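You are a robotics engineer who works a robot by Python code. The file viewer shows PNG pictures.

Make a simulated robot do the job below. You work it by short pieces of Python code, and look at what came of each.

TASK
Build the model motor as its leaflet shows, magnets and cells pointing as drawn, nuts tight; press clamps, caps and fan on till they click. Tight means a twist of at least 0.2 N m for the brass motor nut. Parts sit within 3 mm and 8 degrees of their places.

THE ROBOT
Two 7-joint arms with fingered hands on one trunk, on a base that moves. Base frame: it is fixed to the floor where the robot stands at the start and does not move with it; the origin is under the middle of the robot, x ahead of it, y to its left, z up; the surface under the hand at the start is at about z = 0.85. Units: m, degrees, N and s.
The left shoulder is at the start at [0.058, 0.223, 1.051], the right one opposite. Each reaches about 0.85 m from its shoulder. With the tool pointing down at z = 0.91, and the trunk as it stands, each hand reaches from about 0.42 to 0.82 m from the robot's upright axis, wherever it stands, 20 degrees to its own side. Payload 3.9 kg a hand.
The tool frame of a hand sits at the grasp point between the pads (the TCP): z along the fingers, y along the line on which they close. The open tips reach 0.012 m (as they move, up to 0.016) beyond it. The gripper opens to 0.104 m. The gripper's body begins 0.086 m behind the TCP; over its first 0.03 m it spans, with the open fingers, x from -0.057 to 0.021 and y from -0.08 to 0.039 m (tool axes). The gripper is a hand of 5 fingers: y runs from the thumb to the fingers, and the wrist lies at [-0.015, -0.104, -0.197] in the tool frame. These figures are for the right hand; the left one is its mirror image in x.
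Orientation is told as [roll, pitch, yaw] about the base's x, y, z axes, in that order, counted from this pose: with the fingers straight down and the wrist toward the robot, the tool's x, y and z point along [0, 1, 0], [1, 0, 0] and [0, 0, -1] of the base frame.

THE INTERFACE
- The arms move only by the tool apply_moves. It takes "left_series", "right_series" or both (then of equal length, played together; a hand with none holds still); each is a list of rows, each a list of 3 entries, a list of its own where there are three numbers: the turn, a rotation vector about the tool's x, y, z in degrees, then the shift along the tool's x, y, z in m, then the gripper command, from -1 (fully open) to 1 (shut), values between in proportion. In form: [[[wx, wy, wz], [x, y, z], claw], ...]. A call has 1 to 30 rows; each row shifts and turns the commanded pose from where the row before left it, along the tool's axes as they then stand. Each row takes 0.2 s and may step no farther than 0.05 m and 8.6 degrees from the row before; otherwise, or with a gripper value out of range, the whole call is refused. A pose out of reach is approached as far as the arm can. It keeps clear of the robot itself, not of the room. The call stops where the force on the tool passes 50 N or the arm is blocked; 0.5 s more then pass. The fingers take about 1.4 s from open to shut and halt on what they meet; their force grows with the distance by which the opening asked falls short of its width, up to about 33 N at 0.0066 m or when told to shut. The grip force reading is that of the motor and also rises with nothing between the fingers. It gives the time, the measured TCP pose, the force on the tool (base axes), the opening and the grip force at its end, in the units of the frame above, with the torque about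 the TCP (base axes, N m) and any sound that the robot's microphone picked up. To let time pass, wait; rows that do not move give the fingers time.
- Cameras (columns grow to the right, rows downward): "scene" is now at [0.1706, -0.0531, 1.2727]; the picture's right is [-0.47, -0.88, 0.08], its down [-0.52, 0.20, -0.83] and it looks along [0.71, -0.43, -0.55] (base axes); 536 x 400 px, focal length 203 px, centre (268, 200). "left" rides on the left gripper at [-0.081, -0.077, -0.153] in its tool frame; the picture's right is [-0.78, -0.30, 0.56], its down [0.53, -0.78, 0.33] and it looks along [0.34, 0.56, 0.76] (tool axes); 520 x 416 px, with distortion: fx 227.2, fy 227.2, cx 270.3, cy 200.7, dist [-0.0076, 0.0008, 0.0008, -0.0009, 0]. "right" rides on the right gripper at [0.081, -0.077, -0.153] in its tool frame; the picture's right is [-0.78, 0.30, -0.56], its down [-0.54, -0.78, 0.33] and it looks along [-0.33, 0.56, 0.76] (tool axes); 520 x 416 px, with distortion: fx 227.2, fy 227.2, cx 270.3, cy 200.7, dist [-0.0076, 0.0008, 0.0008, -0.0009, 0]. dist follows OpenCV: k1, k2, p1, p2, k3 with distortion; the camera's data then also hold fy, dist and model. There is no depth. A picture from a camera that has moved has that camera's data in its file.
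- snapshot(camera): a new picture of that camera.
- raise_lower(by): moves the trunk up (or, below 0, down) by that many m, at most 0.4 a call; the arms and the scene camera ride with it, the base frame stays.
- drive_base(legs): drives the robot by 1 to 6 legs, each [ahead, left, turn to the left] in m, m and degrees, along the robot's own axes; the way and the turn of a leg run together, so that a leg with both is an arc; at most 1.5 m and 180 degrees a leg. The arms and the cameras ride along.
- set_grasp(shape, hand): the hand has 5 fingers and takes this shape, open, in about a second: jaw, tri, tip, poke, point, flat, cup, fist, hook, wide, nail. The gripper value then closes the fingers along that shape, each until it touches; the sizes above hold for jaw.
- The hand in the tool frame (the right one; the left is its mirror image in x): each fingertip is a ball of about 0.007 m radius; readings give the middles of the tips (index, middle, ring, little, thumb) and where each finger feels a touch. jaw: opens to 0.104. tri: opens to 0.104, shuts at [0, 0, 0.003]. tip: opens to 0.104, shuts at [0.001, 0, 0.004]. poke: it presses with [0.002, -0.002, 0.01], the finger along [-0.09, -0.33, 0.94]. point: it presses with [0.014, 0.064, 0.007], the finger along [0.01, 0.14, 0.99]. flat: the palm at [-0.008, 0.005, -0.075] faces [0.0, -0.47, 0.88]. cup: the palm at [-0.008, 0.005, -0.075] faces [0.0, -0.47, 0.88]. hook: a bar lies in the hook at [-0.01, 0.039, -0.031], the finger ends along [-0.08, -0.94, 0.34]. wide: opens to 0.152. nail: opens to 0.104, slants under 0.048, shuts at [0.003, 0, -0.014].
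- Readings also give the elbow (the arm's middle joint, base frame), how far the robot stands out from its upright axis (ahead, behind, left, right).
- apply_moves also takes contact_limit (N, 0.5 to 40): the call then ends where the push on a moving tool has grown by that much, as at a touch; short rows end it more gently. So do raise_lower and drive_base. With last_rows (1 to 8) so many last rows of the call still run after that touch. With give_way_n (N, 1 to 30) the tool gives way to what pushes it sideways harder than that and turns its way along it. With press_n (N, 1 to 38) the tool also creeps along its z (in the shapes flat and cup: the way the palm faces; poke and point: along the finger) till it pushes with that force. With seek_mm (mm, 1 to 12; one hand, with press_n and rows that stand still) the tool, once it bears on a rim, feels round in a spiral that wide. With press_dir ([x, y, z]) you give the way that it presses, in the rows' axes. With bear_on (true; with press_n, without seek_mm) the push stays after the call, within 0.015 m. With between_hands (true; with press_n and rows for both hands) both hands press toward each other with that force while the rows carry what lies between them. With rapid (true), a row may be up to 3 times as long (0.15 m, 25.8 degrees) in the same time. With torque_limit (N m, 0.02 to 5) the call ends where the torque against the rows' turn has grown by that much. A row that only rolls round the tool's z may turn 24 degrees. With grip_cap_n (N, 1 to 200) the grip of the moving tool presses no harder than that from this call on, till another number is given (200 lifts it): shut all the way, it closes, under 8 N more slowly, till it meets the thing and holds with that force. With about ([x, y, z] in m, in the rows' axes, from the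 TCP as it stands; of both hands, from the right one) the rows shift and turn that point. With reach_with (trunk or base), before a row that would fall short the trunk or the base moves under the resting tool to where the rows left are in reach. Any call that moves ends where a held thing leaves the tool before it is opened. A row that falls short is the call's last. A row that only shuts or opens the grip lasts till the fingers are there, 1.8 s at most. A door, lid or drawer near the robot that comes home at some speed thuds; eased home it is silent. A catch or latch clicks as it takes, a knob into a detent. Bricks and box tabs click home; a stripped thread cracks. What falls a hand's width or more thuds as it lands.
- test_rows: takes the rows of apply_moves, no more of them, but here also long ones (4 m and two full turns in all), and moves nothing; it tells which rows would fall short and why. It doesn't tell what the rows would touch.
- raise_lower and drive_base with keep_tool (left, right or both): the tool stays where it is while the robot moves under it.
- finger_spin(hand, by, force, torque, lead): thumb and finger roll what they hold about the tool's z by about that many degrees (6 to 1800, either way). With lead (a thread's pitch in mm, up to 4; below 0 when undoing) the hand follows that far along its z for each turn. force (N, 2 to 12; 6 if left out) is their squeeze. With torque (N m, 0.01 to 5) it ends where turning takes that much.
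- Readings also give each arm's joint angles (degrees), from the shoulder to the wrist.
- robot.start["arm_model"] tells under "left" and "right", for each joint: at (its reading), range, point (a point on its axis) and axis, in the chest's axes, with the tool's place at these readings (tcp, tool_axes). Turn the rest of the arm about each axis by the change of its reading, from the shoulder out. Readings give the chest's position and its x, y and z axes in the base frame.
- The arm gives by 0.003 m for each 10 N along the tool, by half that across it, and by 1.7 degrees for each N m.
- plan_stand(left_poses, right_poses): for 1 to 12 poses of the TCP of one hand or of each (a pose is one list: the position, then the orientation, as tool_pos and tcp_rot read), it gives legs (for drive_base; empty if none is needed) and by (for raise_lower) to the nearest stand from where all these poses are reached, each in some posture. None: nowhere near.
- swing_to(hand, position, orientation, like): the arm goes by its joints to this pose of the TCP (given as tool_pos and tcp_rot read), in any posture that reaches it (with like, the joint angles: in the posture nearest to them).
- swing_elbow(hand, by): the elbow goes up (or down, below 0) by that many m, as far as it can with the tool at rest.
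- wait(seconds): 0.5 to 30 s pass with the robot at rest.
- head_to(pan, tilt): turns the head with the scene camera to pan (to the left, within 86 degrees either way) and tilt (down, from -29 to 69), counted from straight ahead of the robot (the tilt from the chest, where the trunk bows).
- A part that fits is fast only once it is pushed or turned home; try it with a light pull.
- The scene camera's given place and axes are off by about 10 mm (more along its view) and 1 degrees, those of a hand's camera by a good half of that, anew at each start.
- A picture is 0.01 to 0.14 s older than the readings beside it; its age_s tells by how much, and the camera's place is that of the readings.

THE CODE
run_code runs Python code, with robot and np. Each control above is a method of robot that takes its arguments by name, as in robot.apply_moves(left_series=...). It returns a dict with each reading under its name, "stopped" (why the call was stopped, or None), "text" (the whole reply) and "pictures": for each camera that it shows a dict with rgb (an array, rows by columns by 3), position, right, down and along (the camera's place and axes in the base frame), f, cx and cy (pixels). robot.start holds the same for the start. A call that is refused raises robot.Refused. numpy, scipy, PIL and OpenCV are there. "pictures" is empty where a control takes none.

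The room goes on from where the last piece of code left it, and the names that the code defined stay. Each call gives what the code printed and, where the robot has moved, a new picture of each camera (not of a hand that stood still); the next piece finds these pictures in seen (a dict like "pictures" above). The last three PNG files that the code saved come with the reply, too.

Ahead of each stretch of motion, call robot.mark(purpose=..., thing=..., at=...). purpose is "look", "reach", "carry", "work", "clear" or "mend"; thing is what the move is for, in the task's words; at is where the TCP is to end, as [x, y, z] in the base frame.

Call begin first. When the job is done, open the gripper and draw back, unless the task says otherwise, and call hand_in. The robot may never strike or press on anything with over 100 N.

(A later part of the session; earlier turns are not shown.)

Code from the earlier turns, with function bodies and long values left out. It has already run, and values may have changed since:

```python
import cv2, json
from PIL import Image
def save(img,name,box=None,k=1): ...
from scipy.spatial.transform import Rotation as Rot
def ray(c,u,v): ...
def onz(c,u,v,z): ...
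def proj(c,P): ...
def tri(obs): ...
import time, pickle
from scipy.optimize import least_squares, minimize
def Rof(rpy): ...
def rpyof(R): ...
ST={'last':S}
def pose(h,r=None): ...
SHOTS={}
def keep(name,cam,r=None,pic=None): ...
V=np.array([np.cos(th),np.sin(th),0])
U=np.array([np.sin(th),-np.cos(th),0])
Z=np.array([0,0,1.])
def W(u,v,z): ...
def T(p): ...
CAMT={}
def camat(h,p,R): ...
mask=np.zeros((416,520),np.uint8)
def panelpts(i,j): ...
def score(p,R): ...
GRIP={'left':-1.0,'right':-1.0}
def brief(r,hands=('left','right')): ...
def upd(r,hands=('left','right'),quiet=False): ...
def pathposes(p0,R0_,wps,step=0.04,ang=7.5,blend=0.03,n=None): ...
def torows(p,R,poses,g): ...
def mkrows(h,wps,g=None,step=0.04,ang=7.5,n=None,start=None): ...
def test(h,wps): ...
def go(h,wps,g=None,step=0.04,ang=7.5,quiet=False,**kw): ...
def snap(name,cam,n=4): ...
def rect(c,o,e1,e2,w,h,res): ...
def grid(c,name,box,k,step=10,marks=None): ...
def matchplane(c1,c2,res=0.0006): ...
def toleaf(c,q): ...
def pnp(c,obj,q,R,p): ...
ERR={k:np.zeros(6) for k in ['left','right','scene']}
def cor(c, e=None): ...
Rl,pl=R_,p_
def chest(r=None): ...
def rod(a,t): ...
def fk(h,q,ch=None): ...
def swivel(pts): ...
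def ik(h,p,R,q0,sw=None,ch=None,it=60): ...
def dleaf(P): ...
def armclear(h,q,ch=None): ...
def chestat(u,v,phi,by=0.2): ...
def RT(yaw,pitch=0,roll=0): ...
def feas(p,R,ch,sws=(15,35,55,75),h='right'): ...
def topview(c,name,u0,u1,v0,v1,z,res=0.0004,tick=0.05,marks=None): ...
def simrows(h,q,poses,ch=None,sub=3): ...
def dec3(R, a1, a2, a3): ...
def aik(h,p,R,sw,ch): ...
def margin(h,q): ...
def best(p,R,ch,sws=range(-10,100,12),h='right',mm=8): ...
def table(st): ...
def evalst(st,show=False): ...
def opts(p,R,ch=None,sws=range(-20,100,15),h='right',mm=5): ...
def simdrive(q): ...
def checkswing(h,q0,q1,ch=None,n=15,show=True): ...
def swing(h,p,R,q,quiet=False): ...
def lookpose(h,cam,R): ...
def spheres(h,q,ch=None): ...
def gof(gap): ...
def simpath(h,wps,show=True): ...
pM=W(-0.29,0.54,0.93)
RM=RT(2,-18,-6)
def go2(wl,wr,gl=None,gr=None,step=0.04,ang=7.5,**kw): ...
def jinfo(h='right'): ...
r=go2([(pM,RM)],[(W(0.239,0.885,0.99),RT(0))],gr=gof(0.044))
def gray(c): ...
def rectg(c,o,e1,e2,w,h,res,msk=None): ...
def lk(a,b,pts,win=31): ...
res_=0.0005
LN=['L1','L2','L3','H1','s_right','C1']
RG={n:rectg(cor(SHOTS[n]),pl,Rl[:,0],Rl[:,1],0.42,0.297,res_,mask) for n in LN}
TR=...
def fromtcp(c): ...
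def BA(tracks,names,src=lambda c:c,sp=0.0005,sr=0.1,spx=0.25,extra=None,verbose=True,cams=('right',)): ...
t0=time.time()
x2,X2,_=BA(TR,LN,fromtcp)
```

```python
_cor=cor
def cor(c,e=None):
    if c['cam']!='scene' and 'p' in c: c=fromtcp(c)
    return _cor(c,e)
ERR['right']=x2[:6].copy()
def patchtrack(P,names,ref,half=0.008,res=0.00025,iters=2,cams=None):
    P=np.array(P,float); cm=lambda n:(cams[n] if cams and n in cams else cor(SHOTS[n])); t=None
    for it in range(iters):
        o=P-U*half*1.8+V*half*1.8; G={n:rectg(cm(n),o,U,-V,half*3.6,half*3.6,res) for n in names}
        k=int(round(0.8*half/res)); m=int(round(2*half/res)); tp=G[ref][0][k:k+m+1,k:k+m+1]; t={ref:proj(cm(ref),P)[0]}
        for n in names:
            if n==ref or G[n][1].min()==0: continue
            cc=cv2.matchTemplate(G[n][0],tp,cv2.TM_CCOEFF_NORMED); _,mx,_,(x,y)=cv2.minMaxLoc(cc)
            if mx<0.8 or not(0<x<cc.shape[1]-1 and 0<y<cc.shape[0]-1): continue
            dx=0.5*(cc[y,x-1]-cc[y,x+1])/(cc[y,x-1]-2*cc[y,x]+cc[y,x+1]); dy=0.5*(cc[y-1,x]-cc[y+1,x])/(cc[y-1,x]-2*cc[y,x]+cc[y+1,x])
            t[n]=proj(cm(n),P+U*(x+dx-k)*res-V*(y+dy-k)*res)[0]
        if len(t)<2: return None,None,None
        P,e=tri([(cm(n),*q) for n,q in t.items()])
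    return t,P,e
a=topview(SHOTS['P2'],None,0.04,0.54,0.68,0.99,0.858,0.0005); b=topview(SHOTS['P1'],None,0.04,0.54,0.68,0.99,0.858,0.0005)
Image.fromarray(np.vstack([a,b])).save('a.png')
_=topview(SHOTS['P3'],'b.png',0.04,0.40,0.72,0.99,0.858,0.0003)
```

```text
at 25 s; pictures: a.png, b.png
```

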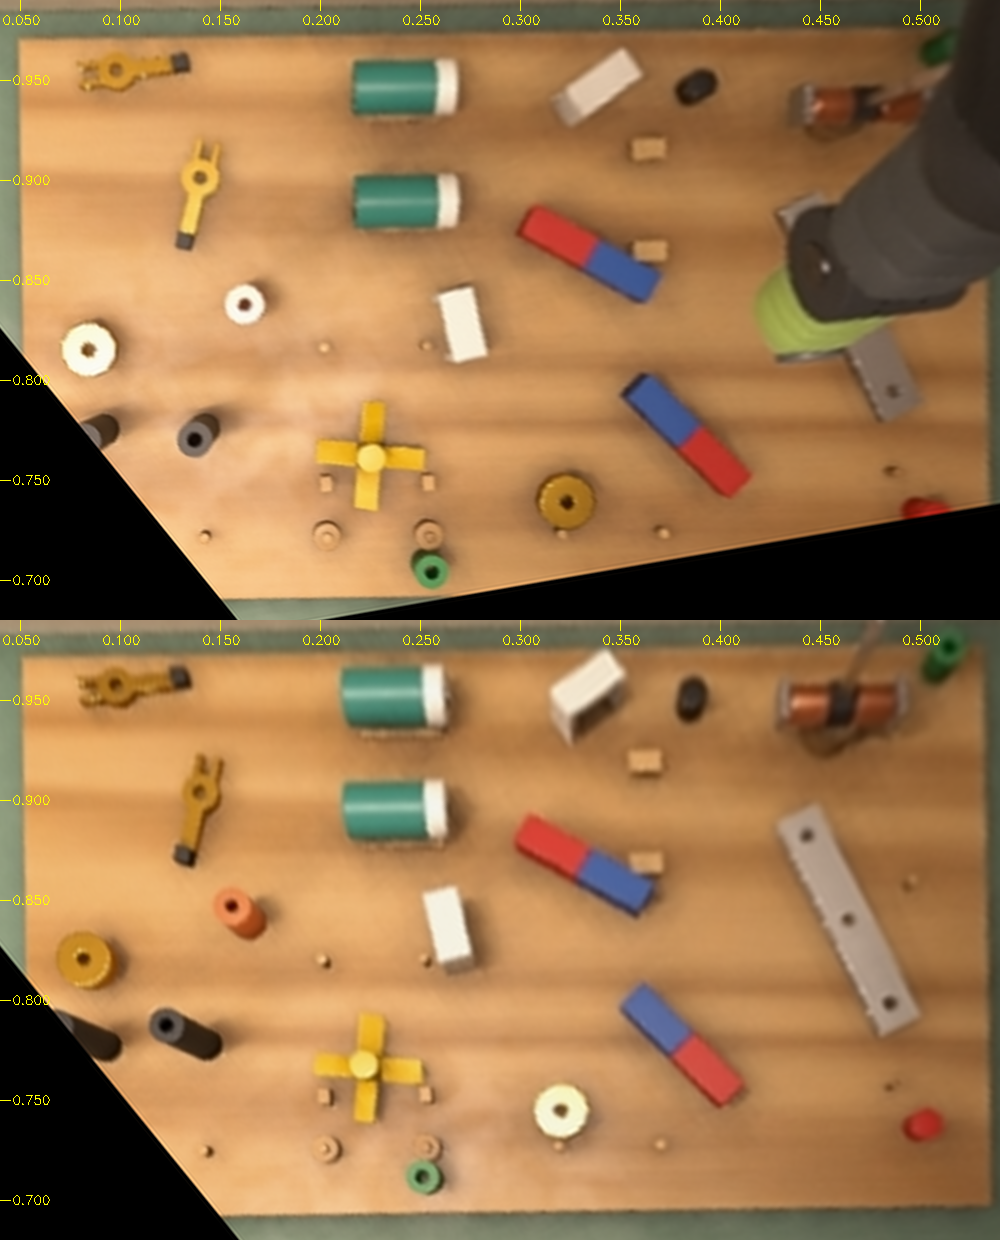

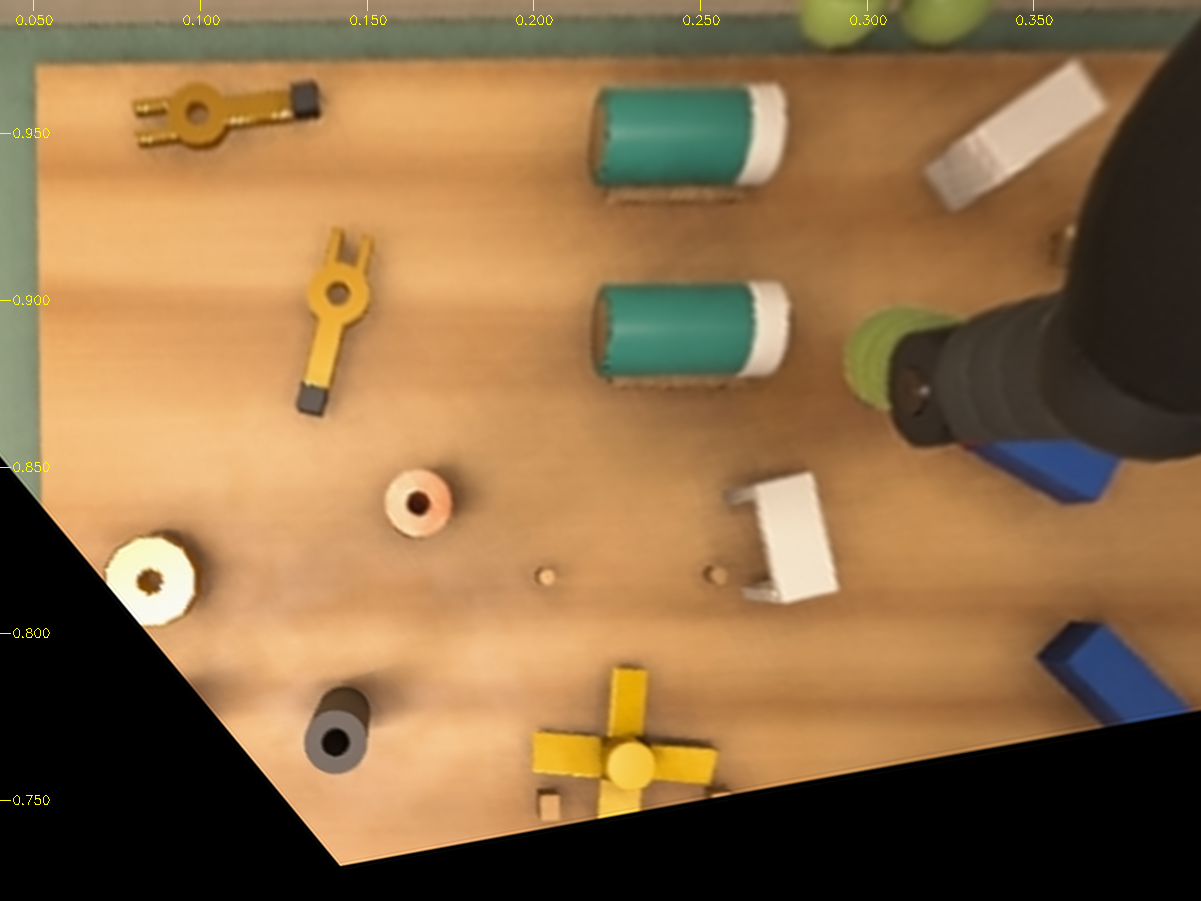

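```python
def blob(c,P,rad,dark=True):
    # centre of a dark (or bright) disc of radius rad lying level near P, as a pixel
    P=np.array(P,float); res=rad/10
    for it in range(3):
        h=(2.4 if it==0 else 1.45)*rad; g,ok=rectg(c,P-U*h+V*h,U,-V,2*h+res/2,2*h+res/2,res)
        if ok.min()==0: return None
        g=g if dark else -g; n=g.shape[0]; yy,xx=np.mgrid[:n,:g.shape[1]]; cx=h/res
        if it==0:
            d=cv2.GaussianBlur(g,(0,0),5)-cv2.GaussianBlur(g,(0,0),12); d[np.hypot(xx-cx,yy-cx)>17]=1e9; y,x=np.unravel_index(d.argmin(),d.shape)
        else:
            rr=np.hypot(xx-cx,yy-cx); hi=np.percentile(g[(rr>12)&(rr<14.5)],35); lo=g[rr<8].min(); w=np.clip((hi-g)/(hi-lo+1e-6)-0.25,0,0.45)*(rr<14); x=(w*xx).sum()/w.sum(); y=(w*yy).sum()/w.sum()
        P=P+U*(x-cx)*res-V*(y-cx)*res
    return proj(c,P)[0]
FE=dict(brushA=(0.0995,0.955,0.858,0.0033,['P1','P2','P3','H1']),brushB=(0.141,0.902,0.858,0.0033,['P1','P2','P3']),comm=(0.164,0.839,0.875,0.003,['P1','P2','P3']),nut1=(0.086,0.816,0.863,0.003,['P1','P2','P3']),
        nut2=(0.321,0.741,0.863,0.003,['P1','P2']),sp2=(0.143,0.777,0.90,0.0035,['P1','P2','P3']),gr1=(0.254,0.709,0.877,0.0035,['P1','P2']),br1=(0.484,0.797,0.859,0.003,['P1','P2']),br3=(0.443,0.881,0.859,0.003,['P1','C1']),gr2=(0.503,0.96,0.877,0.0035,['P1','H1','C1']))
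TB={}
for n,(u,v,z,rad,vs) in FE.items():
    P=W(u,v,z)
    for it in range(2):
        t={k:blob(cor(SHOTS[k]),P,rad) for k in vs}; t={k:q for k,q in t.items() if q is not None}
        P,e=tri([(cor(SHOTS[k]),*q) for k,q in t.items()])
    TB[n]=t; print(n,T(P),e)
for n,P,vs in [('cornerBL',W(0.051,0.971,0.855),['P3','P1','P2','H1']),('peg',W(0.2035,0.817,0.859),['P3','P1','P2']),('fan',W(0.226,0.762,0.866),['P2','P1','P3']),('blk',W(0.363,0.917,0.86),['P2','P1'])]:
    t,P,e=patchtrack(P,vs,vs[0]); 
    if t: TB[n]=t; print(n,T(P),e)
NAMES=LN+['P1','P2','P3']
TRs=TR[::2]
x,X,CM=BA(TRs+list(TB.values()),NAMES,fromtcp,sp=0.0003,sr=0.06,spx=0.15)
for n,P in zip(TB,X[len(TRs):]): print(n,T(P))
c=SHOTS['P3']; tp=np.array(c['tips'])@c['R'].T+c['p']; cc=cor(c,x[:6])
th_=np.linspace(0,6.28,16)
ring=lambda P:[proj(cc,P+0.007*(np.cos(a)*e1+np.sin(a)*e2))[0] for e1 in [np.cross(P-cc['position'],cc['down'])/np.linalg.norm(np.cross(P-cc['position'],cc['down']))] for e2 in [np.cross((P-cc['position'])/np.linalg.norm(P-cc['position']),e1)] for a in th_]
_=grid(c,'a.png',(225,180,325,330),8,marks=ring(tp[0])+ring(tp[1])+ring(tp[4]))
```

```text
brushA [0.0966 0.9576 0.8554] [[-0.4, 0.9], [0.3, -0.7], [-1.5, 0.1], [0.9, -0.4]]
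brushB [0.1413 0.9006 0.8651] [[-0.6, 0.0], [0.6, 0.0], [-0.0, -0.4]]
comm [0.1644 0.8377 0.8835] [[-0.8, 0.0], [0.9, -0.1], [0.0, -0.3]]
nut1 [0.0875 0.8163 0.8711] [[-1.0, -0.1], [1.2, -0.3]]
nut2 [0.3199 0.7423 0.8728] [[-0.7, 0.2], [0.8, -0.5]]
sp2 [0.143  0.7766 0.9054] [[-1.0, -0.0], [1.2, -0.3], [0.0, -0.3]]
gr1 [0.2534 0.71   0.8792] [[-0.8, 0.2], [0.9, -0.6]]
br1 [0.4813 0.7957 0.8669] [[-0.4, 0.2], [0.5, -0.3]]
br3 [0.4407 0.8784 0.8659] [[-0.5, 0.1], [0.6, -0.3]]
gr2 [0.5056 0.9629 0.8793] [[-0.4, 0.1], [-0.0, 0.1], [0.3, -0.6]]
cornerBL [0.0521 0.9695 0.8607] [[-0.0, -0.7], [-0.7, -0.4], [0.8, 0.4], [0.1, 0.2]]
blk [0.361  0.9165 0.8686] [[0.4, -0.2], [-0.3, 0.1]]
right rot [-0.06 -0.72 -0.64] +- [0.08 0.06 0.06] shift mm [  2.9 -11.1   6.6] +- [0.9 0.8 0.8] cost 47.3
  L1       [0.03 0.   0.02] [-0.2  0.1 -0.3] 38 rms px 0.02
  L2       [ 0.01 -0.01 -0.03] [0.  0.  0.1] 32 rms px 0.03
  L3       [ 0.02 -0.03  0.02] [-0.1  0.1  0.3] 23 rms px 0.03
  H1       [-0.    0.07 -0.02] [ 0.1 -0.2 -0. ] 35 rms px 0.28
  s_right  [-0.05 -0.05  0.04] [ 0.1  0.2 -0. ] 43 rms px 0.06
  C1       [-0.05 -0.02 -0.03] [ 0.1 -0.   0.1] 8 rms px 0.02
  P1       [0.08 0.05 0.01] [-0.1 -0.3  0.1] 12 rms px 0.05
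  P2       [-0.07  0.    0.01] [ 0.2  0.1 -0.2] 10 rms px 0.11
  P3       [ 0.04 -0.02  0.02] [-0.2  0.   0.1] 5 rms px 0.14
brushA [0.0987 0.9549 0.8617]
brushB [0.1412 0.9003 0.8644]
comm [0.1642 0.8375 0.8824]
nut1 [0.0877 0.8158 0.8706]
nut2 [0.3198 0.7421 0.8719]
sp2 [0.1429 0.7764 0.9041]
gr1 [0.2534 0.7098 0.8783]
br1 [0.4812 0.7956 0.8656]
br3 [0.4404 0.8777 0.8657]
gr2 [0.5054 0.9625 0.8784]
cornerBL [0.0517 0.9693 0.8591]
blk [0.3607 0.9162 0.8679]
at 25 s; pictures: a.png
```

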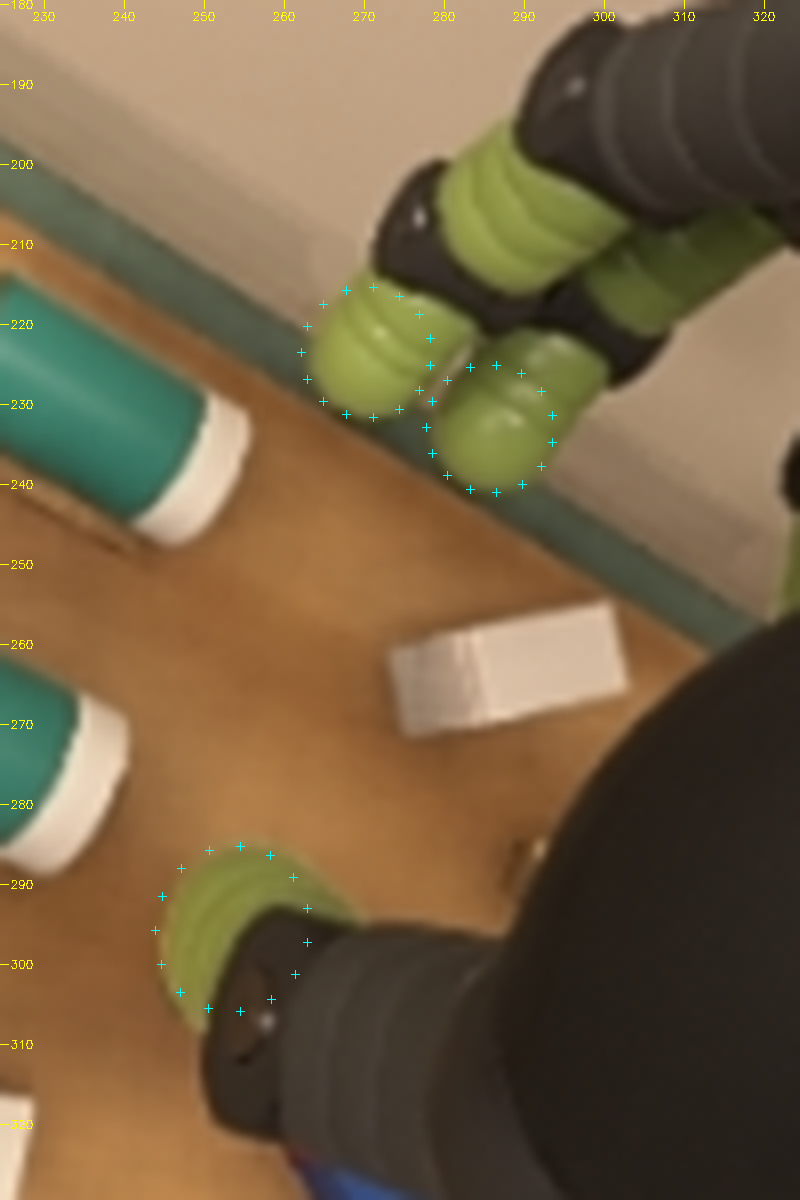

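```python
TIPOBS=[('P3',0,(271.0,223.7)),('P3',1,(286.4,233.1))]
def tipextra(x,X):
    return np.concatenate([(proj(cor(SHOTS[n],x[:6]),SHOTS[n]['p']+SHOTS[n]['R']@np.array(SHOTS[n]['tips'][i]))[0]-q)/0.5 for n,i,q in TIPOBS])
TB['brushA'].pop('H1',None)
x,X,CM=BA(TRs+list(TB.values()),NAMES,fromtcp,sp=0.0003,sr=0.06,spx=0.15,extra=tipextra,verbose=False)
ERR['right']=x[:6].copy(); print(np.degrees(x[:3]),x[3:6]); FP={n:P for n,P in zip(TB,X[len(TRs):])}
for n in FP: print(n,T(FP[n]))
def cam(n): return CM[n] if n in CM else cor(SHOTS[n])
from scipy.ndimage import map_coordinates
def perp(a):
    e1=np.cross(a,Z if abs(a[2])<0.9 else V); e1/=np.linalg.norm(e1); return e1,np.cross(a,e1)
def circ(C,a,r,n=24,ph=0):
    e1,e2=perp(a); t=np.linspace(0,2*np.pi,n,endpoint=False)[:,None]+ph
    return C+r*(np.cos(t)*e1+np.sin(t)*e2),-np.sin(t)*e1+np.cos(t)*e2
def line(A,B,n=6,m=0.1):
    t=np.linspace(m,1-m,n)[:,None]; return A+(B-A)*t,np.tile((B-A)/np.linalg.norm(B-A),(n,1))
def cyl(c,A,B,r,n=24,nl=7,caps=(1,1)):
    # visible edges of a cylinder from A to B: points, tangents, visible
    a=(B-A)/np.linalg.norm(B-A); o=c['position']; w=(o-A)-a*((o-A)@a); D=np.linalg.norm(w); w/=D; s=np.cross(a,w); ca=min(r/D,0.999); P=[];Tn=[];vis=[]
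    for sg in (1,-1):
        off=r*(ca*w+sg*np.sqrt(1-ca*ca)*s); p,t=line(A+off,B+off,nl); P.append(p);Tn.append(t);vis.append(np.full(nl,D>r))
    for C,sg,use in ((A,-1,caps[0]),(B,1,caps[1])):
        if not use: continue
        p,t=circ(C,a,r,n); P.append(p);Tn.append(t); vis.append(np.full(n,(o-C)@a*sg>0)|(((p-C)*(o-p)).sum(1)>0))
    return np.vstack(P),np.vstack(Tn),np.concatenate(vis)
def boxe(c,C,R,half,nl=5,skip=()):
    o=c['position'];P=[];Tn=[];vis=[]
    for k in range(3):
        i,j=[(1,2),(0,2),(0,1)][k]
        for si in (1,-1):
            for sj in (1,-1):
                m=C+R[:,i]*si*half[i]+R[:,j]*sj*half[j]; nn=max(2,int(nl*(half[k]/max(half))**0.6)); p,t=line(m-R[:,k]*half[k],m+R[:,k]*half[k],nn,0.15)
                P.append(p);Tn.append(t);vis.append(np.full(nn,((o-m)@R[:,i]*si>0 or (o-m)@R[:,j]*sj>0) and (k,si,sj) not in skip))
    return np.vstack(P),np.vstack(Tn),np.concatenate(vis)
def cat(*es): return tuple(np.concatenate([e[k] for e in es]) for k in range(3))
def circe(C,a,r,n=16): p,t=circ(C,a,r,n); return p,t,np.ones(n,bool)
def linee(A,B,n=6,m=0.1): p,t=line(A,B,n,m); return p,t,np.ones(n,bool)
def edgefit(model,x0,names,sig,rng=(3,2,1.5,1.2),excl=None,prior=None,show=None,k=8,verbose=True,pad=14):
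    x=np.array(x0,float); x0=np.array(x0,float); sig=np.array(sig,float)
    for R_ in rng:
        obs=[]
        for n in names:
            c=cam(n); P,Tn,vis=model(x,c); q=proj(c,P); d=proj(c,P+1e-4*Tn)-q; d/=np.linalg.norm(d,axis=1)[:,None]+1e-12; nr=np.c_[-d[:,1],d[:,0]]
            ts=np.arange(-R_-.5,R_+.51,0.125); im=np.sqrt(np.asarray(c['rgb'],float)+4); prof=0
            for al in (-0.6,0,0.6):
                S_=q[:,None]+nr[:,None]*ts[None,:,None]+al*d[:,None]
                prof=prof+np.stack([map_coordinates(im[...,ch],[S_[...,1],S_[...,0]],order=3,mode='nearest') for ch in range(3)],-1)/3
            g=np.linalg.norm(prof[:,8:]-prof[:,:-8],axis=2); tt=ts[4:-4]; j=(g*np.exp(-0.5*(tt/(1.3*R_))**2)).argmax(1)
            gs=g[np.arange(len(j)),j]; ok=vis&(j>0)&(j<len(tt)-1)&(gs>0.35)&(q>2).all(1)&(q[:,0]<517)&(q[:,1]<413)
            j=np.array([max(0,a-3)+g[i,max(0,a-3):a+4].argmax() for i,a in enumerate(j)])
            if excl is not None: ok&=~excl(n,q,P)
            obs.append((c,ok,q+nr*tt[j][:,None],nr,np.minimum(gs/1.5,1)))
        def f(y):
            o=[]
            for c,ok,e,nr,w in obs:
                r=(((proj(c,model(y,c)[0])-e)*nr).sum(1)*w)[ok]/0.3; o.append(np.sign(r)*np.sqrt(np.log1p(r*r)))
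            o.append((y-x0)/sig)
            if prior: o.append(prior(y))
            return np.concatenate(o)
        s=least_squares(f,x,x_scale=np.minimum(sig,np.maximum(sig*0.1,1e-4)),max_nfev=12); x=s.x
    if verbose: print('fit',x,'+-',2*np.sqrt(np.diag(np.linalg.pinv(s.jac.T@s.jac))),'n',[int(o[1].sum()) for o in obs])
    if show: overlay(lambda c:model(x,c),names,show,k,pad,[o[1] for o in obs])
    return x
def overlay(mf,names,fn,k=8,pad=14,oks=None):
    ims=[]
    for i,n in enumerate(names):
        c=cam(n); P,_,vis=mf(c); q=proj(c,P); qq=q[vis]; b=(int(qq[:,0].min()-pad),int(qq[:,1].min()-pad),int(qq[:,0].max()+pad),int(qq[:,1].max()+pad))
        kk=min(k*2,(1400/len(names) if len(names)>1 else 1000)/(b[2]-b[0]),900/(b[3]-b[1])); d=dict(c); d['rgb']=255*(np.asarray(c['rgb'])/255.)**0.75
        im=grid(d,None,b,kk)
        for m,p in enumerate(q):
            if vis[m]: cv2.circle(im,(int(round((p[0]-b[0]+.5)*kk-.5)),int(round((p[1]-b[1]+.5)*kk-.5))),2,(0,255,255) if oks is None or oks[i][m] else (255,0,255),-1)
        ims.append(im)
    H=max(i.shape[0] for i in ims); Image.fromarray(np.hstack([np.pad(i,((0,H-i.shape[0]),(0,4),(0,0))) for i in ims])).save(fn)
def dirv(a,el=0): a=np.radians(a); el=np.radians(el); return (U*np.cos(a)+V*np.sin(a))*np.cos(el)+Z*np.sin(el)
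def mcell(x,c): C=W(*x[:3]); a=dirv(x[3]); return cyl(c,C-a*x[4]/2,C+a*x[4]/2,x[5])
c1=edgefit(mcell,[0.24,0.888,0.874,0,0.05,0.013],['P1','P2','P3'],[.005,.005,.005,5,.003,.002],show='a.png')
c2=edgefit(mcell,[0.24,0.943,0.874,0,0.05,0.013],['P1','P2','P3'],[.005,.005,.005,5,.003,.002],show='b.png')
```

```text
[-0.0477 -0.7225 -0.6652] [ 0.0024 -0.0111  0.0064]
brushA [0.099  0.9537 0.8643]
brushB [0.1409 0.8999 0.8651]
comm [0.1639 0.8373 0.8829]
nut1 [0.0875 0.8156 0.8712]
nut2 [0.3193 0.7421 0.8724]
sp2 [0.1426 0.7763 0.9045]
gr1 [0.253  0.7098 0.8788]
br1 [0.4804 0.7956 0.8662]
br3 [0.4398 0.878  0.8652]
gr2 [0.5049 0.9629 0.878 ]
cornerBL [0.0513 0.9691 0.8592]
blk [0.3601 0.916  0.8685]
fit [0.2406 0.8879 0.87   1.0013 0.0486 0.0127] +- [0.0002 0.0002 0.0007 0.5439 0.0003 0.0002] n [37, 50, 49]
fit [0.2397 0.943  0.8699 0.9145 0.0485 0.0127] +- [0.0002 0.0003 0.0007 0.7163 0.0003 0.0002] n [44, 48, 49]
at 25 s; pictures: a.png, b.png
```

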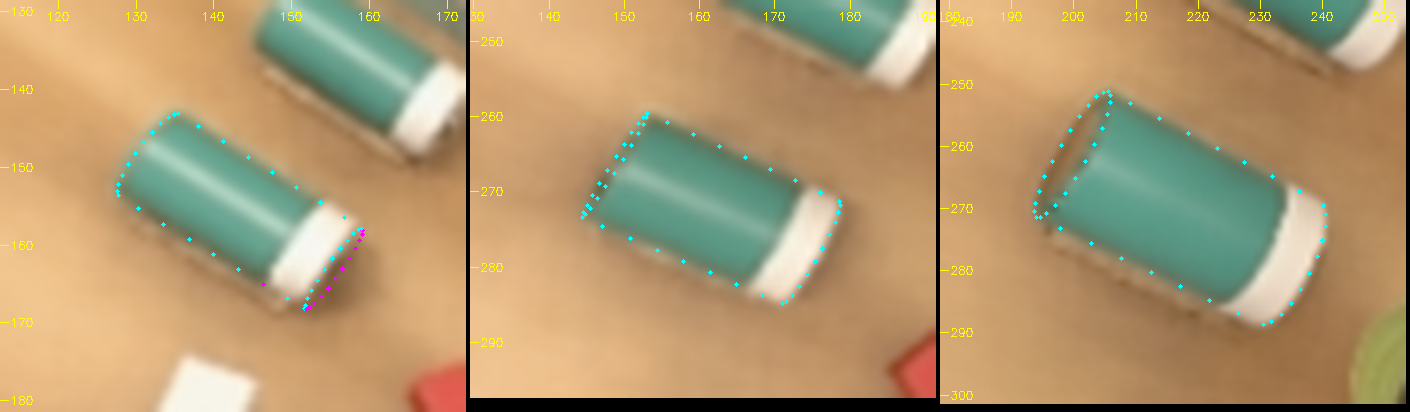

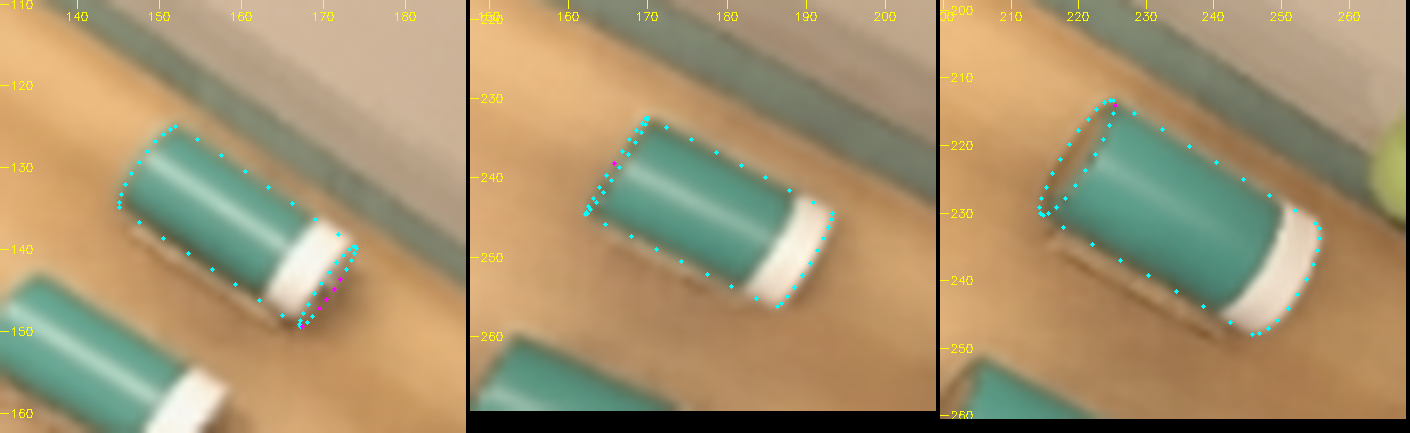

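```python
def show(n,fn,box,k,marks=None,gam=0.7,step=10):
    d=dict(SHOTS[n]); d['rgb']=255*(np.clip(np.asarray(d['rgb']),0,255)/255.)**gam; return grid(d,fn,box,k,step,marks)
_=show('M1','a.png',(265,45,500,210),6)
_=show('s_left','b.png',(262,65,412,195),9)
_=show('s_right','c.png',(60,0,235,115),8)
```

```text
at 25 s; pictures: a.png, b.png, c.png
```

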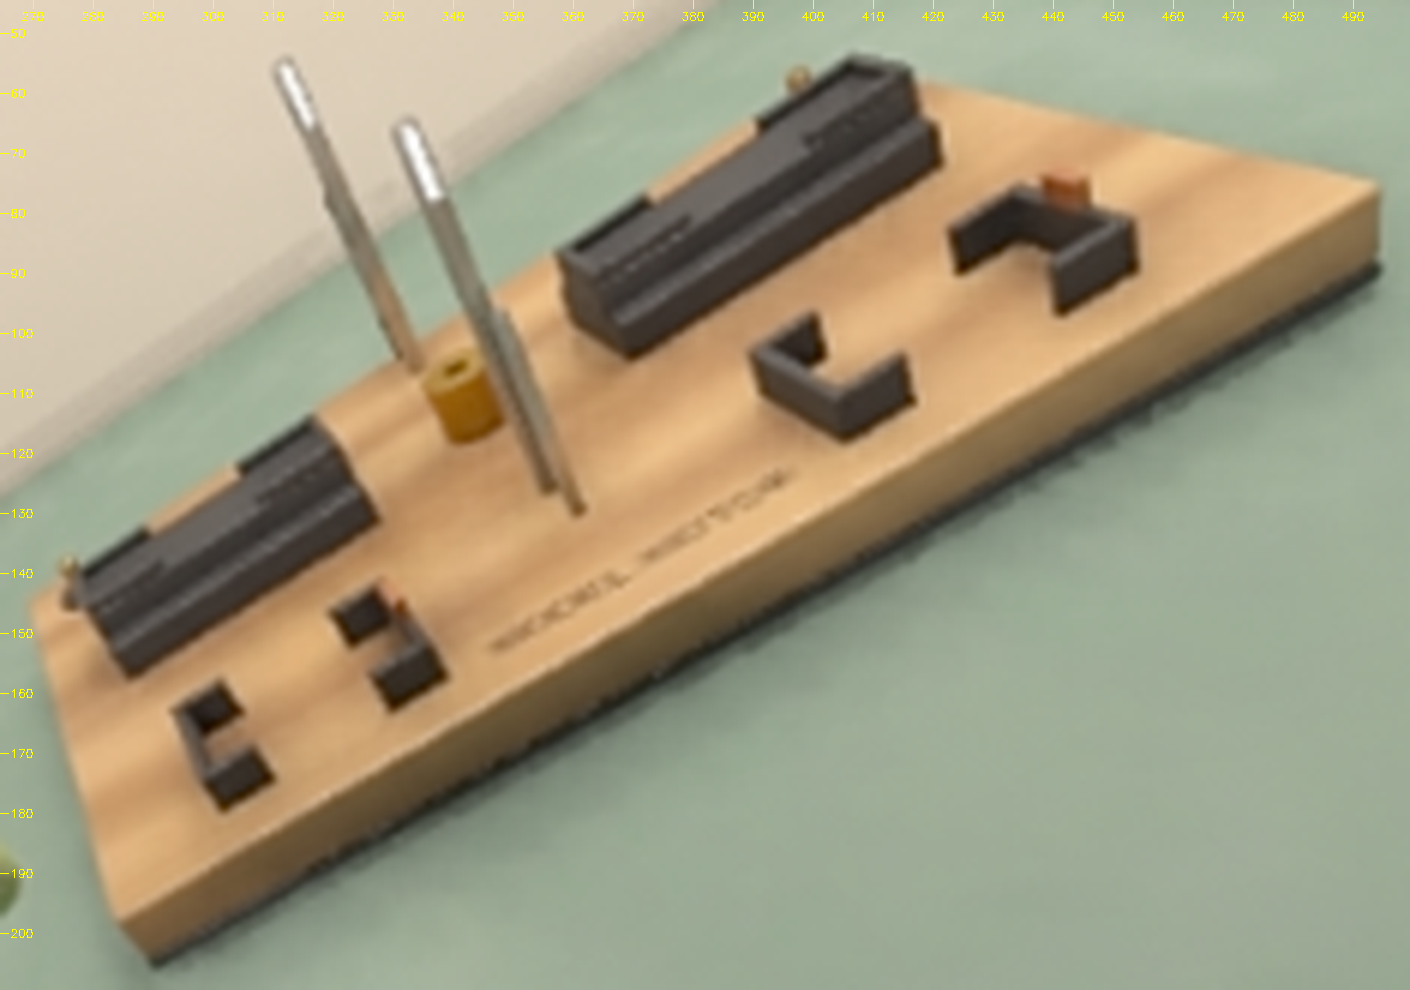

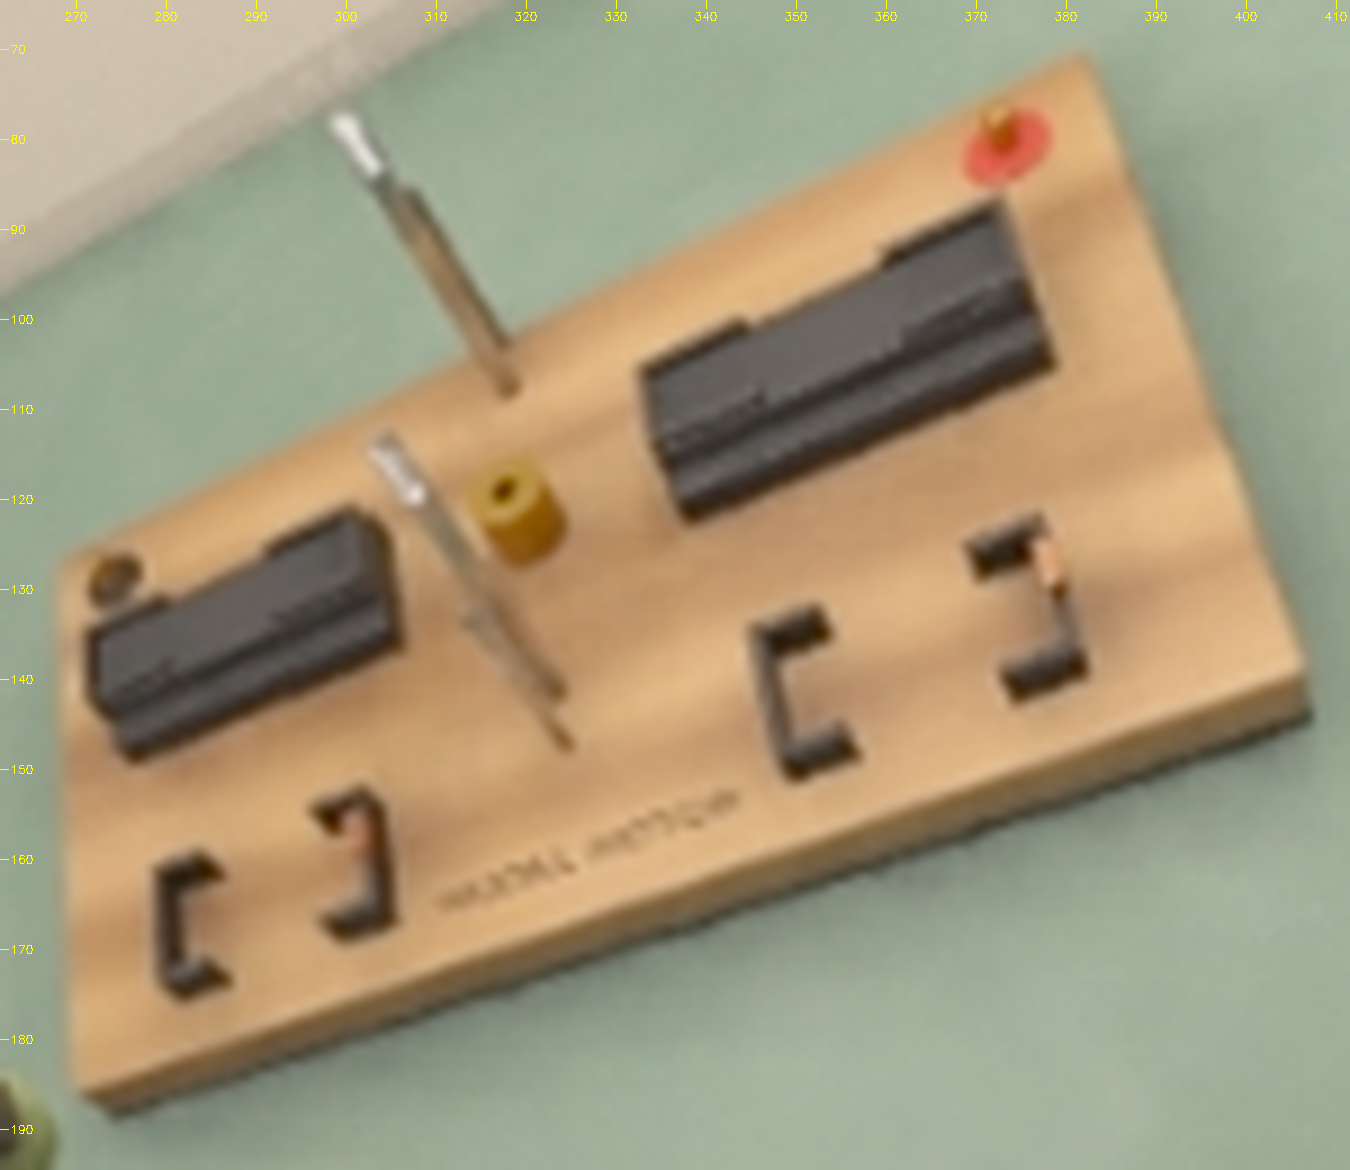

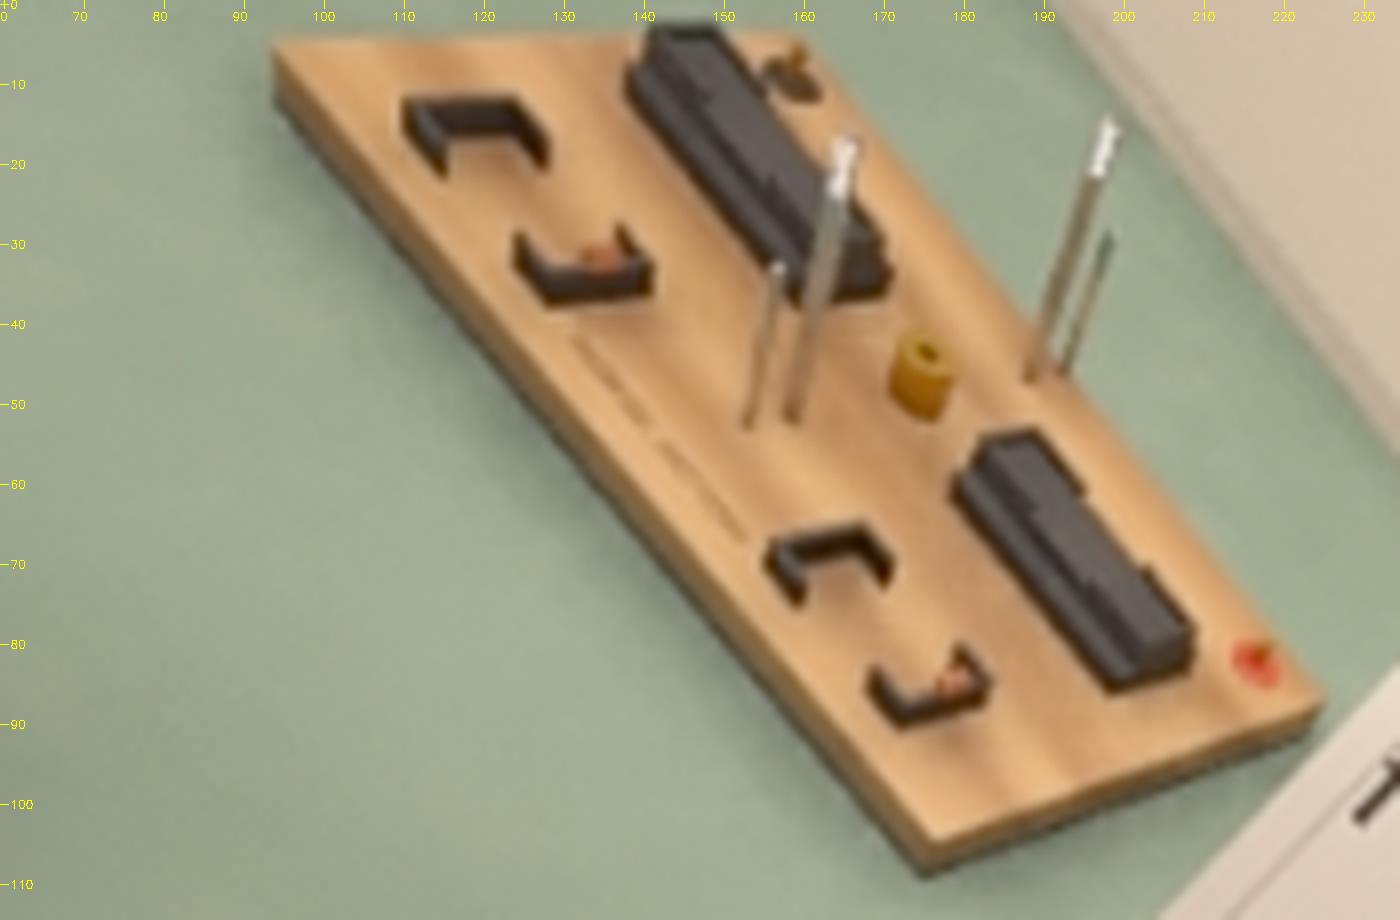

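```python
TM=dict(FL=dict(M1=(283.6,197.6),s_left=(269.6,185.8),s_right=(93.2,5.2)),FR=dict(M1=(494.3,75.3),s_left=(406.3,138.6),s_right=(176.3,104.6)),
 BR=dict(s_left=(382.2,70.2),s_right=(224.8,87.3)),BL=dict(M1=(268.6,144),s_left=(267.8,126.5),s_right=(160,3.2)),FRb=dict(M1=(494.5,90),s_left=(407.5,144.3),s_right=(175,109.3)),
 bear=dict(M1=(340.3,106),s_left=(317.6,119),s_right=(175.3,43.5)),studF=dict(M1=(331.7,65.2),s_left=(304,113.8),s_right=(165,16.8)),studB=dict(M1=(311.7,55),s_left=(299.5,77.7),s_right=(198,14.7)),
 footF=dict(M1=(356,125.8),s_left=(323.7,141.3),s_right=(158.3,51.6)),footB=dict(M1=(333.6,106.2),s_left=(318.2,107.6),s_right=(188.2,46.8)),pinFf=dict(M1=(361,129.8),s_left=(324.7,147.5),s_right=(152.8,52.8)),
 pinF=dict(M1=(348,96.5),s_left=(314,133),s_right=(157,32.7)),termR=dict(M1=(397.6,56.6),s_left=(372.2,77),s_right=(217.7,80.2)),termK=dict(M1=(275.8,138),s_right=(159.3,5.8)))
TB['comm']['H1l']=(494.8,90); TB['sp2']['H1l']=(495.5,109); TB['nut1']['H1l']=(454.3,115.7); TB['cornerBL']['H1l']=(417.5,81.3)
TB['sp1']=dict(H1l=(464.6,119.5),s_left=(476.6,38.3)); TB['nut1']['s_left']=(460.8,42.8); TB['cornerBL']['s_left']=(410.6,12.6)
TIPL=[('s_left',1,(247.5,200.8)),('s_left',2,(232.2,208.2))]
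def tipextra2(x,X):
    return np.r_[tipextra(x,X),np.concatenate([(proj(cor(SHOTS[n],x[6:12]),SHOTS[n]['p']+SHOTS[n]['R']@np.array(SHOTS[n]['tips'][i]))[0]-q)/0.8 for n,i,q in TIPL])]
NAMES=LN+['P1','P2','P3','M1','s_left','H1l']
x,X,CM=BA(TRs+list(TB.values())+list(TM.values()),NAMES,fromtcp,sp=0.0003,sr=0.06,spx=0.2,extra=tipextra2,cams=('right','left'))
ERR['right']=x[:6].copy(); ERR['left']=x[6:12].copy(); FP={n:P for n,P in zip(list(TB)+list(TM),X[len(TRs):])}
for n in FP: print(n,T(FP[n]))
zb=np.mean([FP[k][2] for k in ('FL','FR','BL','BR')]); print(zb)
c=cam('M1')
for n,q in dict(bl_outer=(405.5,118),bl_tip=(417,111.3),bl_tip_back=(402,104),br_tip=(441.5,97),br_outer=(454.2,89.6),br_tip_back=(424.5,90.5),hold_FL=(370,104.5),hold_FR=(421.6,71.8),L_FL=(287,157.5),L_FR=(327.6,131)).items(): print(n,T(onz(c,*q,zb)))
print(proj(c,onz(c,417,111.3,zb)+Z*np.array([[0.008],[0.009],[0.01]])))
```

```text
right rot [-0.08 -0.72 -0.66] +- [0.07 0.06 0.05] shift mm [  2.4 -11.2   6.7] +- [0.4 0.4 0.6] cost 42.8
left rot [ 0.27 -0.18  0.3 ] +- [0.15 0.11 0.08] shift mm [-1.7 -2.9  3.4] +- [0.8 0.8 1.3] cost 42.8
  L1       [0.04 0.02 0.01] [-0.2 -0.  -0.3] 38 rms px 0.02
  L2       [ 0.01  0.01 -0.03] [ 0.1 -0.1  0.1] 32 rms px 0.03
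  L3       [ 0.02 -0.02  0.02] [-0.1 -0.   0.2] 23 rms px 0.03
  H1       [-0.01  0.09  0.  ] [ 0.1 -0.1 -0.1] 34 rms px 0.07
  s_right  [-0.04 -0.06  0.01] [0.1 0.2 0. ] 57 rms px 0.14
  C1       [-0.05 -0.02 -0.03] [0.1 0.  0.1] 8 rms px 0.03
  P1       [ 0.07  0.03 -0.  ] [-0.2 -0.2  0. ] 12 rms px 0.07
  P2       [-0.07 -0.02  0.  ] [ 0.2  0.1 -0.1] 10 rms px 0.06
  P3       [ 0.04 -0.03  0.03] [-0.2  0.   0.1] 5 rms px 0.12
  M1       [-0.    0.02 -0.02] [ 0.1  0.  -0.1] 13 rms px 0.08
  s_left   [-0.01 -0.07  0.02] [-0.1 -0.   0.2] 16 rms px 0.1
  H1l      [0.03 0.05 0.  ] [-0.  -0.1 -0.1] 5 rms px 0.06
brushA [0.0989 0.9543 0.8628]
brushB [0.1409 0.9003 0.8639]
comm [0.164  0.8375 0.8817]
nut1 [0.0876 0.8158 0.8706]
nut2 [0.3196 0.7421 0.8717]
sp2 [0.1426 0.7764 0.9039]
gr1 [0.2532 0.7098 0.8781]
br1 [0.4809 0.7956 0.8655]
br3 [0.44   0.8777 0.8653]
gr2 [0.505  0.9625 0.8779]
cornerBL [0.0502 0.9708 0.856 ]
blk [0.3605 0.9163 0.8676]
sp1 [0.0928 0.7759 0.9037]
FL [-0.2934  0.6645  0.8724]
FR [-0.0256  0.6703  0.8713]
BR [-0.0287  0.8361  0.8726]
BL [-0.2977  0.8351  0.8731]
FRb [-0.0253  0.6702  0.8535]
bear [-0.162   0.7715  0.8897]
studF [-0.1606  0.7245  0.963 ]
studB [-0.1623  0.8157  0.9636]
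footF [-0.1612  0.7258  0.8729]
footB [-0.1635  0.8192  0.8725]
pinFf [-0.1605  0.7102  0.8729]
pinF [-0.1602  0.71    0.925 ]
termR [-0.0478  0.8192  0.8839]
termK [-0.2768  0.8149  0.8845]
0.8723385175351139
bl_outer [-0.1148  0.6828  0.8723]
bl_tip [-0.1008  0.6829  0.8723]
bl_tip_back [-0.102   0.7137  0.8723]
br_tip [-0.0722  0.6831  0.8723]
br_outer [-0.0579  0.6831  0.8723]
br_tip_back [-0.0729  0.7138  0.8723]
hold_FL [-0.1259  0.7572  0.8723]
hold_FR [-0.0492  0.7587  0.8723]
L_FL [-0.2713  0.7536  0.8723]
L_FR [-0.1959  0.757   0.8723]
[[415.8292 105.6548]
 [415.6799 104.9356]
 [415.53   104.2133]]
at 25 s; pictures: none, as the robot has not moved
```

```python
def intool(n,u,v,x=None,y=None,z=None):
    c=cam(n); s=SHOTS[n]; o,d=ray(c,u,v); o=s['R'].T@(o-s['p']); d=s['R'].T@d
    k,val=(0,x) if x is not None else (1,y) if y is not None else (2,z); return o+d*(val-o[k])/d[k]
for nm,q in dict(tip=(271,223.7),dip=(280,211),pip=(298,197),pip_out=(292,184),mcp=(340,187)).items(): print(nm,intool('P3',*q,x=0.008))
for nm,q in dict(tip=(254.5,296),dip=(260,308),ip=(290,314),mcp=(335,290)).items(): print('thumb',nm,intool('P3',*q,x=0.0))
BA_=1.2; BC=np.array([-0.162,0.7715])
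def B(a,b,z): return W(BC[0],BC[1],z)+dirv(BA_)*a+dirv(BA_+90)*b
for nm,p,R in [('lift',W(0.2406,0.888,0.99),RT(1)),('cellL hover',B(-0.075,-0.074,1.0),RT(1)),('cellL',B(-0.075,-0.074,0.89),RT(1)),('cellR hover',B(0.075,-0.074,1.0),RT(1)),('cellR',B(0.075,-0.074,0.89),RT(1))]:
    print(nm); opts(p,R,None,range(35,75,7),mm=2)
```

```text
tip [0.008  0.0295 0.0044]
dip [ 0.008   0.0404 -0.0036]
pip [ 0.008   0.0465 -0.0255]
pip_out [ 0.008  0.07  -0.008]
mcp [ 0.008   0.0346 -0.0708]
thumb tip [ 0.     -0.0296  0.0044]
thumb dip [ 0.     -0.0376 -0.0087]
thumb ip [ 0.     -0.0397 -0.0423]
thumb mcp [ 0.     -0.027  -0.0721]
lift
     sw  35 cl +116 [15, 120, -67, 101, -123, 23, -87]  [15, 120, -67, 101, 57, -23, 93]
     sw  42 cl +116 [25, 118, -71, 101, -121, 28, -94]  [25, 118, -71, 101, 59, -28, 86]
     sw  49 cl +113 [36, 117, -76, 101, -120, 32, -100]  [36, 117, -76, 101, 60, -32, 80]
     sw  56 cl +108 [48, 116, -82, 101, -120, 37, -105]  [48, 116, -82, 101, 60, -37, 75]
     sw  63 cl +100 [60, 115, -88, 101, -121, 42, -109]  [60, 115, -88, 101, 59, -42, 71]
     sw  70 cl  +91 [72, 115, -94, 101, -122, 47, -114]  [72, 115, -94, 101, 58, -47, 66]
cellL hover
     sw  49 cl +171 [112, 31, -140, 86, -103, 69, -61]  [112, 31, -140, 86, 77, -69, 119]
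     sw  56 cl +154 [109, 34, -132, 86, -108, 74, -63]  [109, 34, -132, 86, 72, -74, 117]
     sw  63 cl +137 [104, 37, -124, 86, -112, 79, -64]  [104, 37, -124, 86, 68, -79, 116]
     sw  70 cl +119 [99, 39, -116, 86, -117, 83, -66]  [99, 39, -116, 86, 63, -83, 114]
cellL
     sw  42 cl +136 [100, 25, -145, 78, -107, 60, -53]  [100, 25, -145, 78, 73, -60, 127]
     sw  49 cl +120 [97, 29, -138, 78, -112, 64, -55]  [97, 29, -138, 78, 68, -64, 125]
     sw  56 cl +102 [93, 31, -130, 78, -116, 68, -57]  [93, 31, -130, 78, 64, -68, 123]
     sw  63 cl  +83 [89, 34, -123, 78, -121, 72, -59]  [89, 34, -123, 78, 59, -72, 121]
     sw  70 cl  +64 [85, 36, -114, 78, -126, 76, -62]  [85, 36, -114, 78, 54, -76, 118]
cellR hover
     sw  35 cl +117 [-45, 142, 11, 116, -112, 57, -45]  [-45, 142, 11, 116, 68, -57, 135]
     sw  42 cl +117 [-47, 137, 17, 116, -114, 63, -48]  [-47, 137, 17, 116, 66, -63, 132]
     sw  49 cl +117 [-50, 131, 23, 116, -116, 68, -50]  [-50, 131, 23, 116, 64, -68, 130]
     sw  56 cl +114 [-54, 126, 30, 116, -118, 74, -53]  [-54, 126, 30, 116, 62, -74, 127]
     sw  63 cl +104 [-60, 121, 39, 116, -121, 79, -56]  [-60, 121, 39, 116, 59, -79, 124]  [120, 59, -141, 116, -121, 79, -56]  [120, 59, -141, 116, 59, -79, 124]
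     sw  70 cl  +92 [112, 63, -130, 116, -124, 84, -60]  [112, 63, -130, 116, 56, -84, 120]
cellR
     sw  56 cl  +46 [102, 53, -141, 108, -132, 71, -46]  [102, 53, -141, 108, 48, -71, 134]
     sw  63 cl  +32 [95, 57, -131, 108, -134, 75, -50]  [95, 57, -131, 108, 46, -75, 130]
     sw  70 cl  +18 [86, 60, -119, 108, -137, 79, -54]  [86, 60, -119, 108, 43, -79, 126]
at 25 s; pictures: none, as the robot has not moved
```

```python
pg=W(c1[0],c1[1],0.8745); Rg=RT(1)
robot.mark(purpose='reach',thing='cell',at=pg.tolist())
r=go('right',[(pg+Z*0.022,Rg)],g=gof(0.035)); jinfo()
c=snap('G1','right')
xx=edgefit(mcell,c1,['G1','P3','P1'],[.003,.003,.003,3,.001,.001],show='a.png')
```

```text
t 26.7 stopped: None
  right uvz [0.2418 0.8884 0.8976] xyz [ 0.7484 -0.5363  0.8976] rpy [0.0, 0.0, -19.3] F [0.0, -0.1, -0.4] Tq [0.03, -0.01, 0.03] gap 0.0346 gf 0.0
   > right joints allow a turn about the tool's z of: [140.0, -120.0]
  joints [28.4, 106.4, -80.8, 94.5, 39.0, -26.3, 102.8] sw 40 clear 72 tips [[0.0069, 0.025, 0.004], [-0.0093, 0.0252, 0.0038], [-0.025, -0.0066, -0.0542], [-0.036, -0.008, -0.062], [0.0004, -0.0253, 0.0034]] trunk [-0.376, 0.016]
fit [0.2408 0.8879 0.8691 1.4302 0.0484 0.0129] +- [0.0002 0.0002 0.0006 0.5634 0.0003 0.0002] n [20, 49, 40]
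at 27 s; pictures: scene, right, a.png
```

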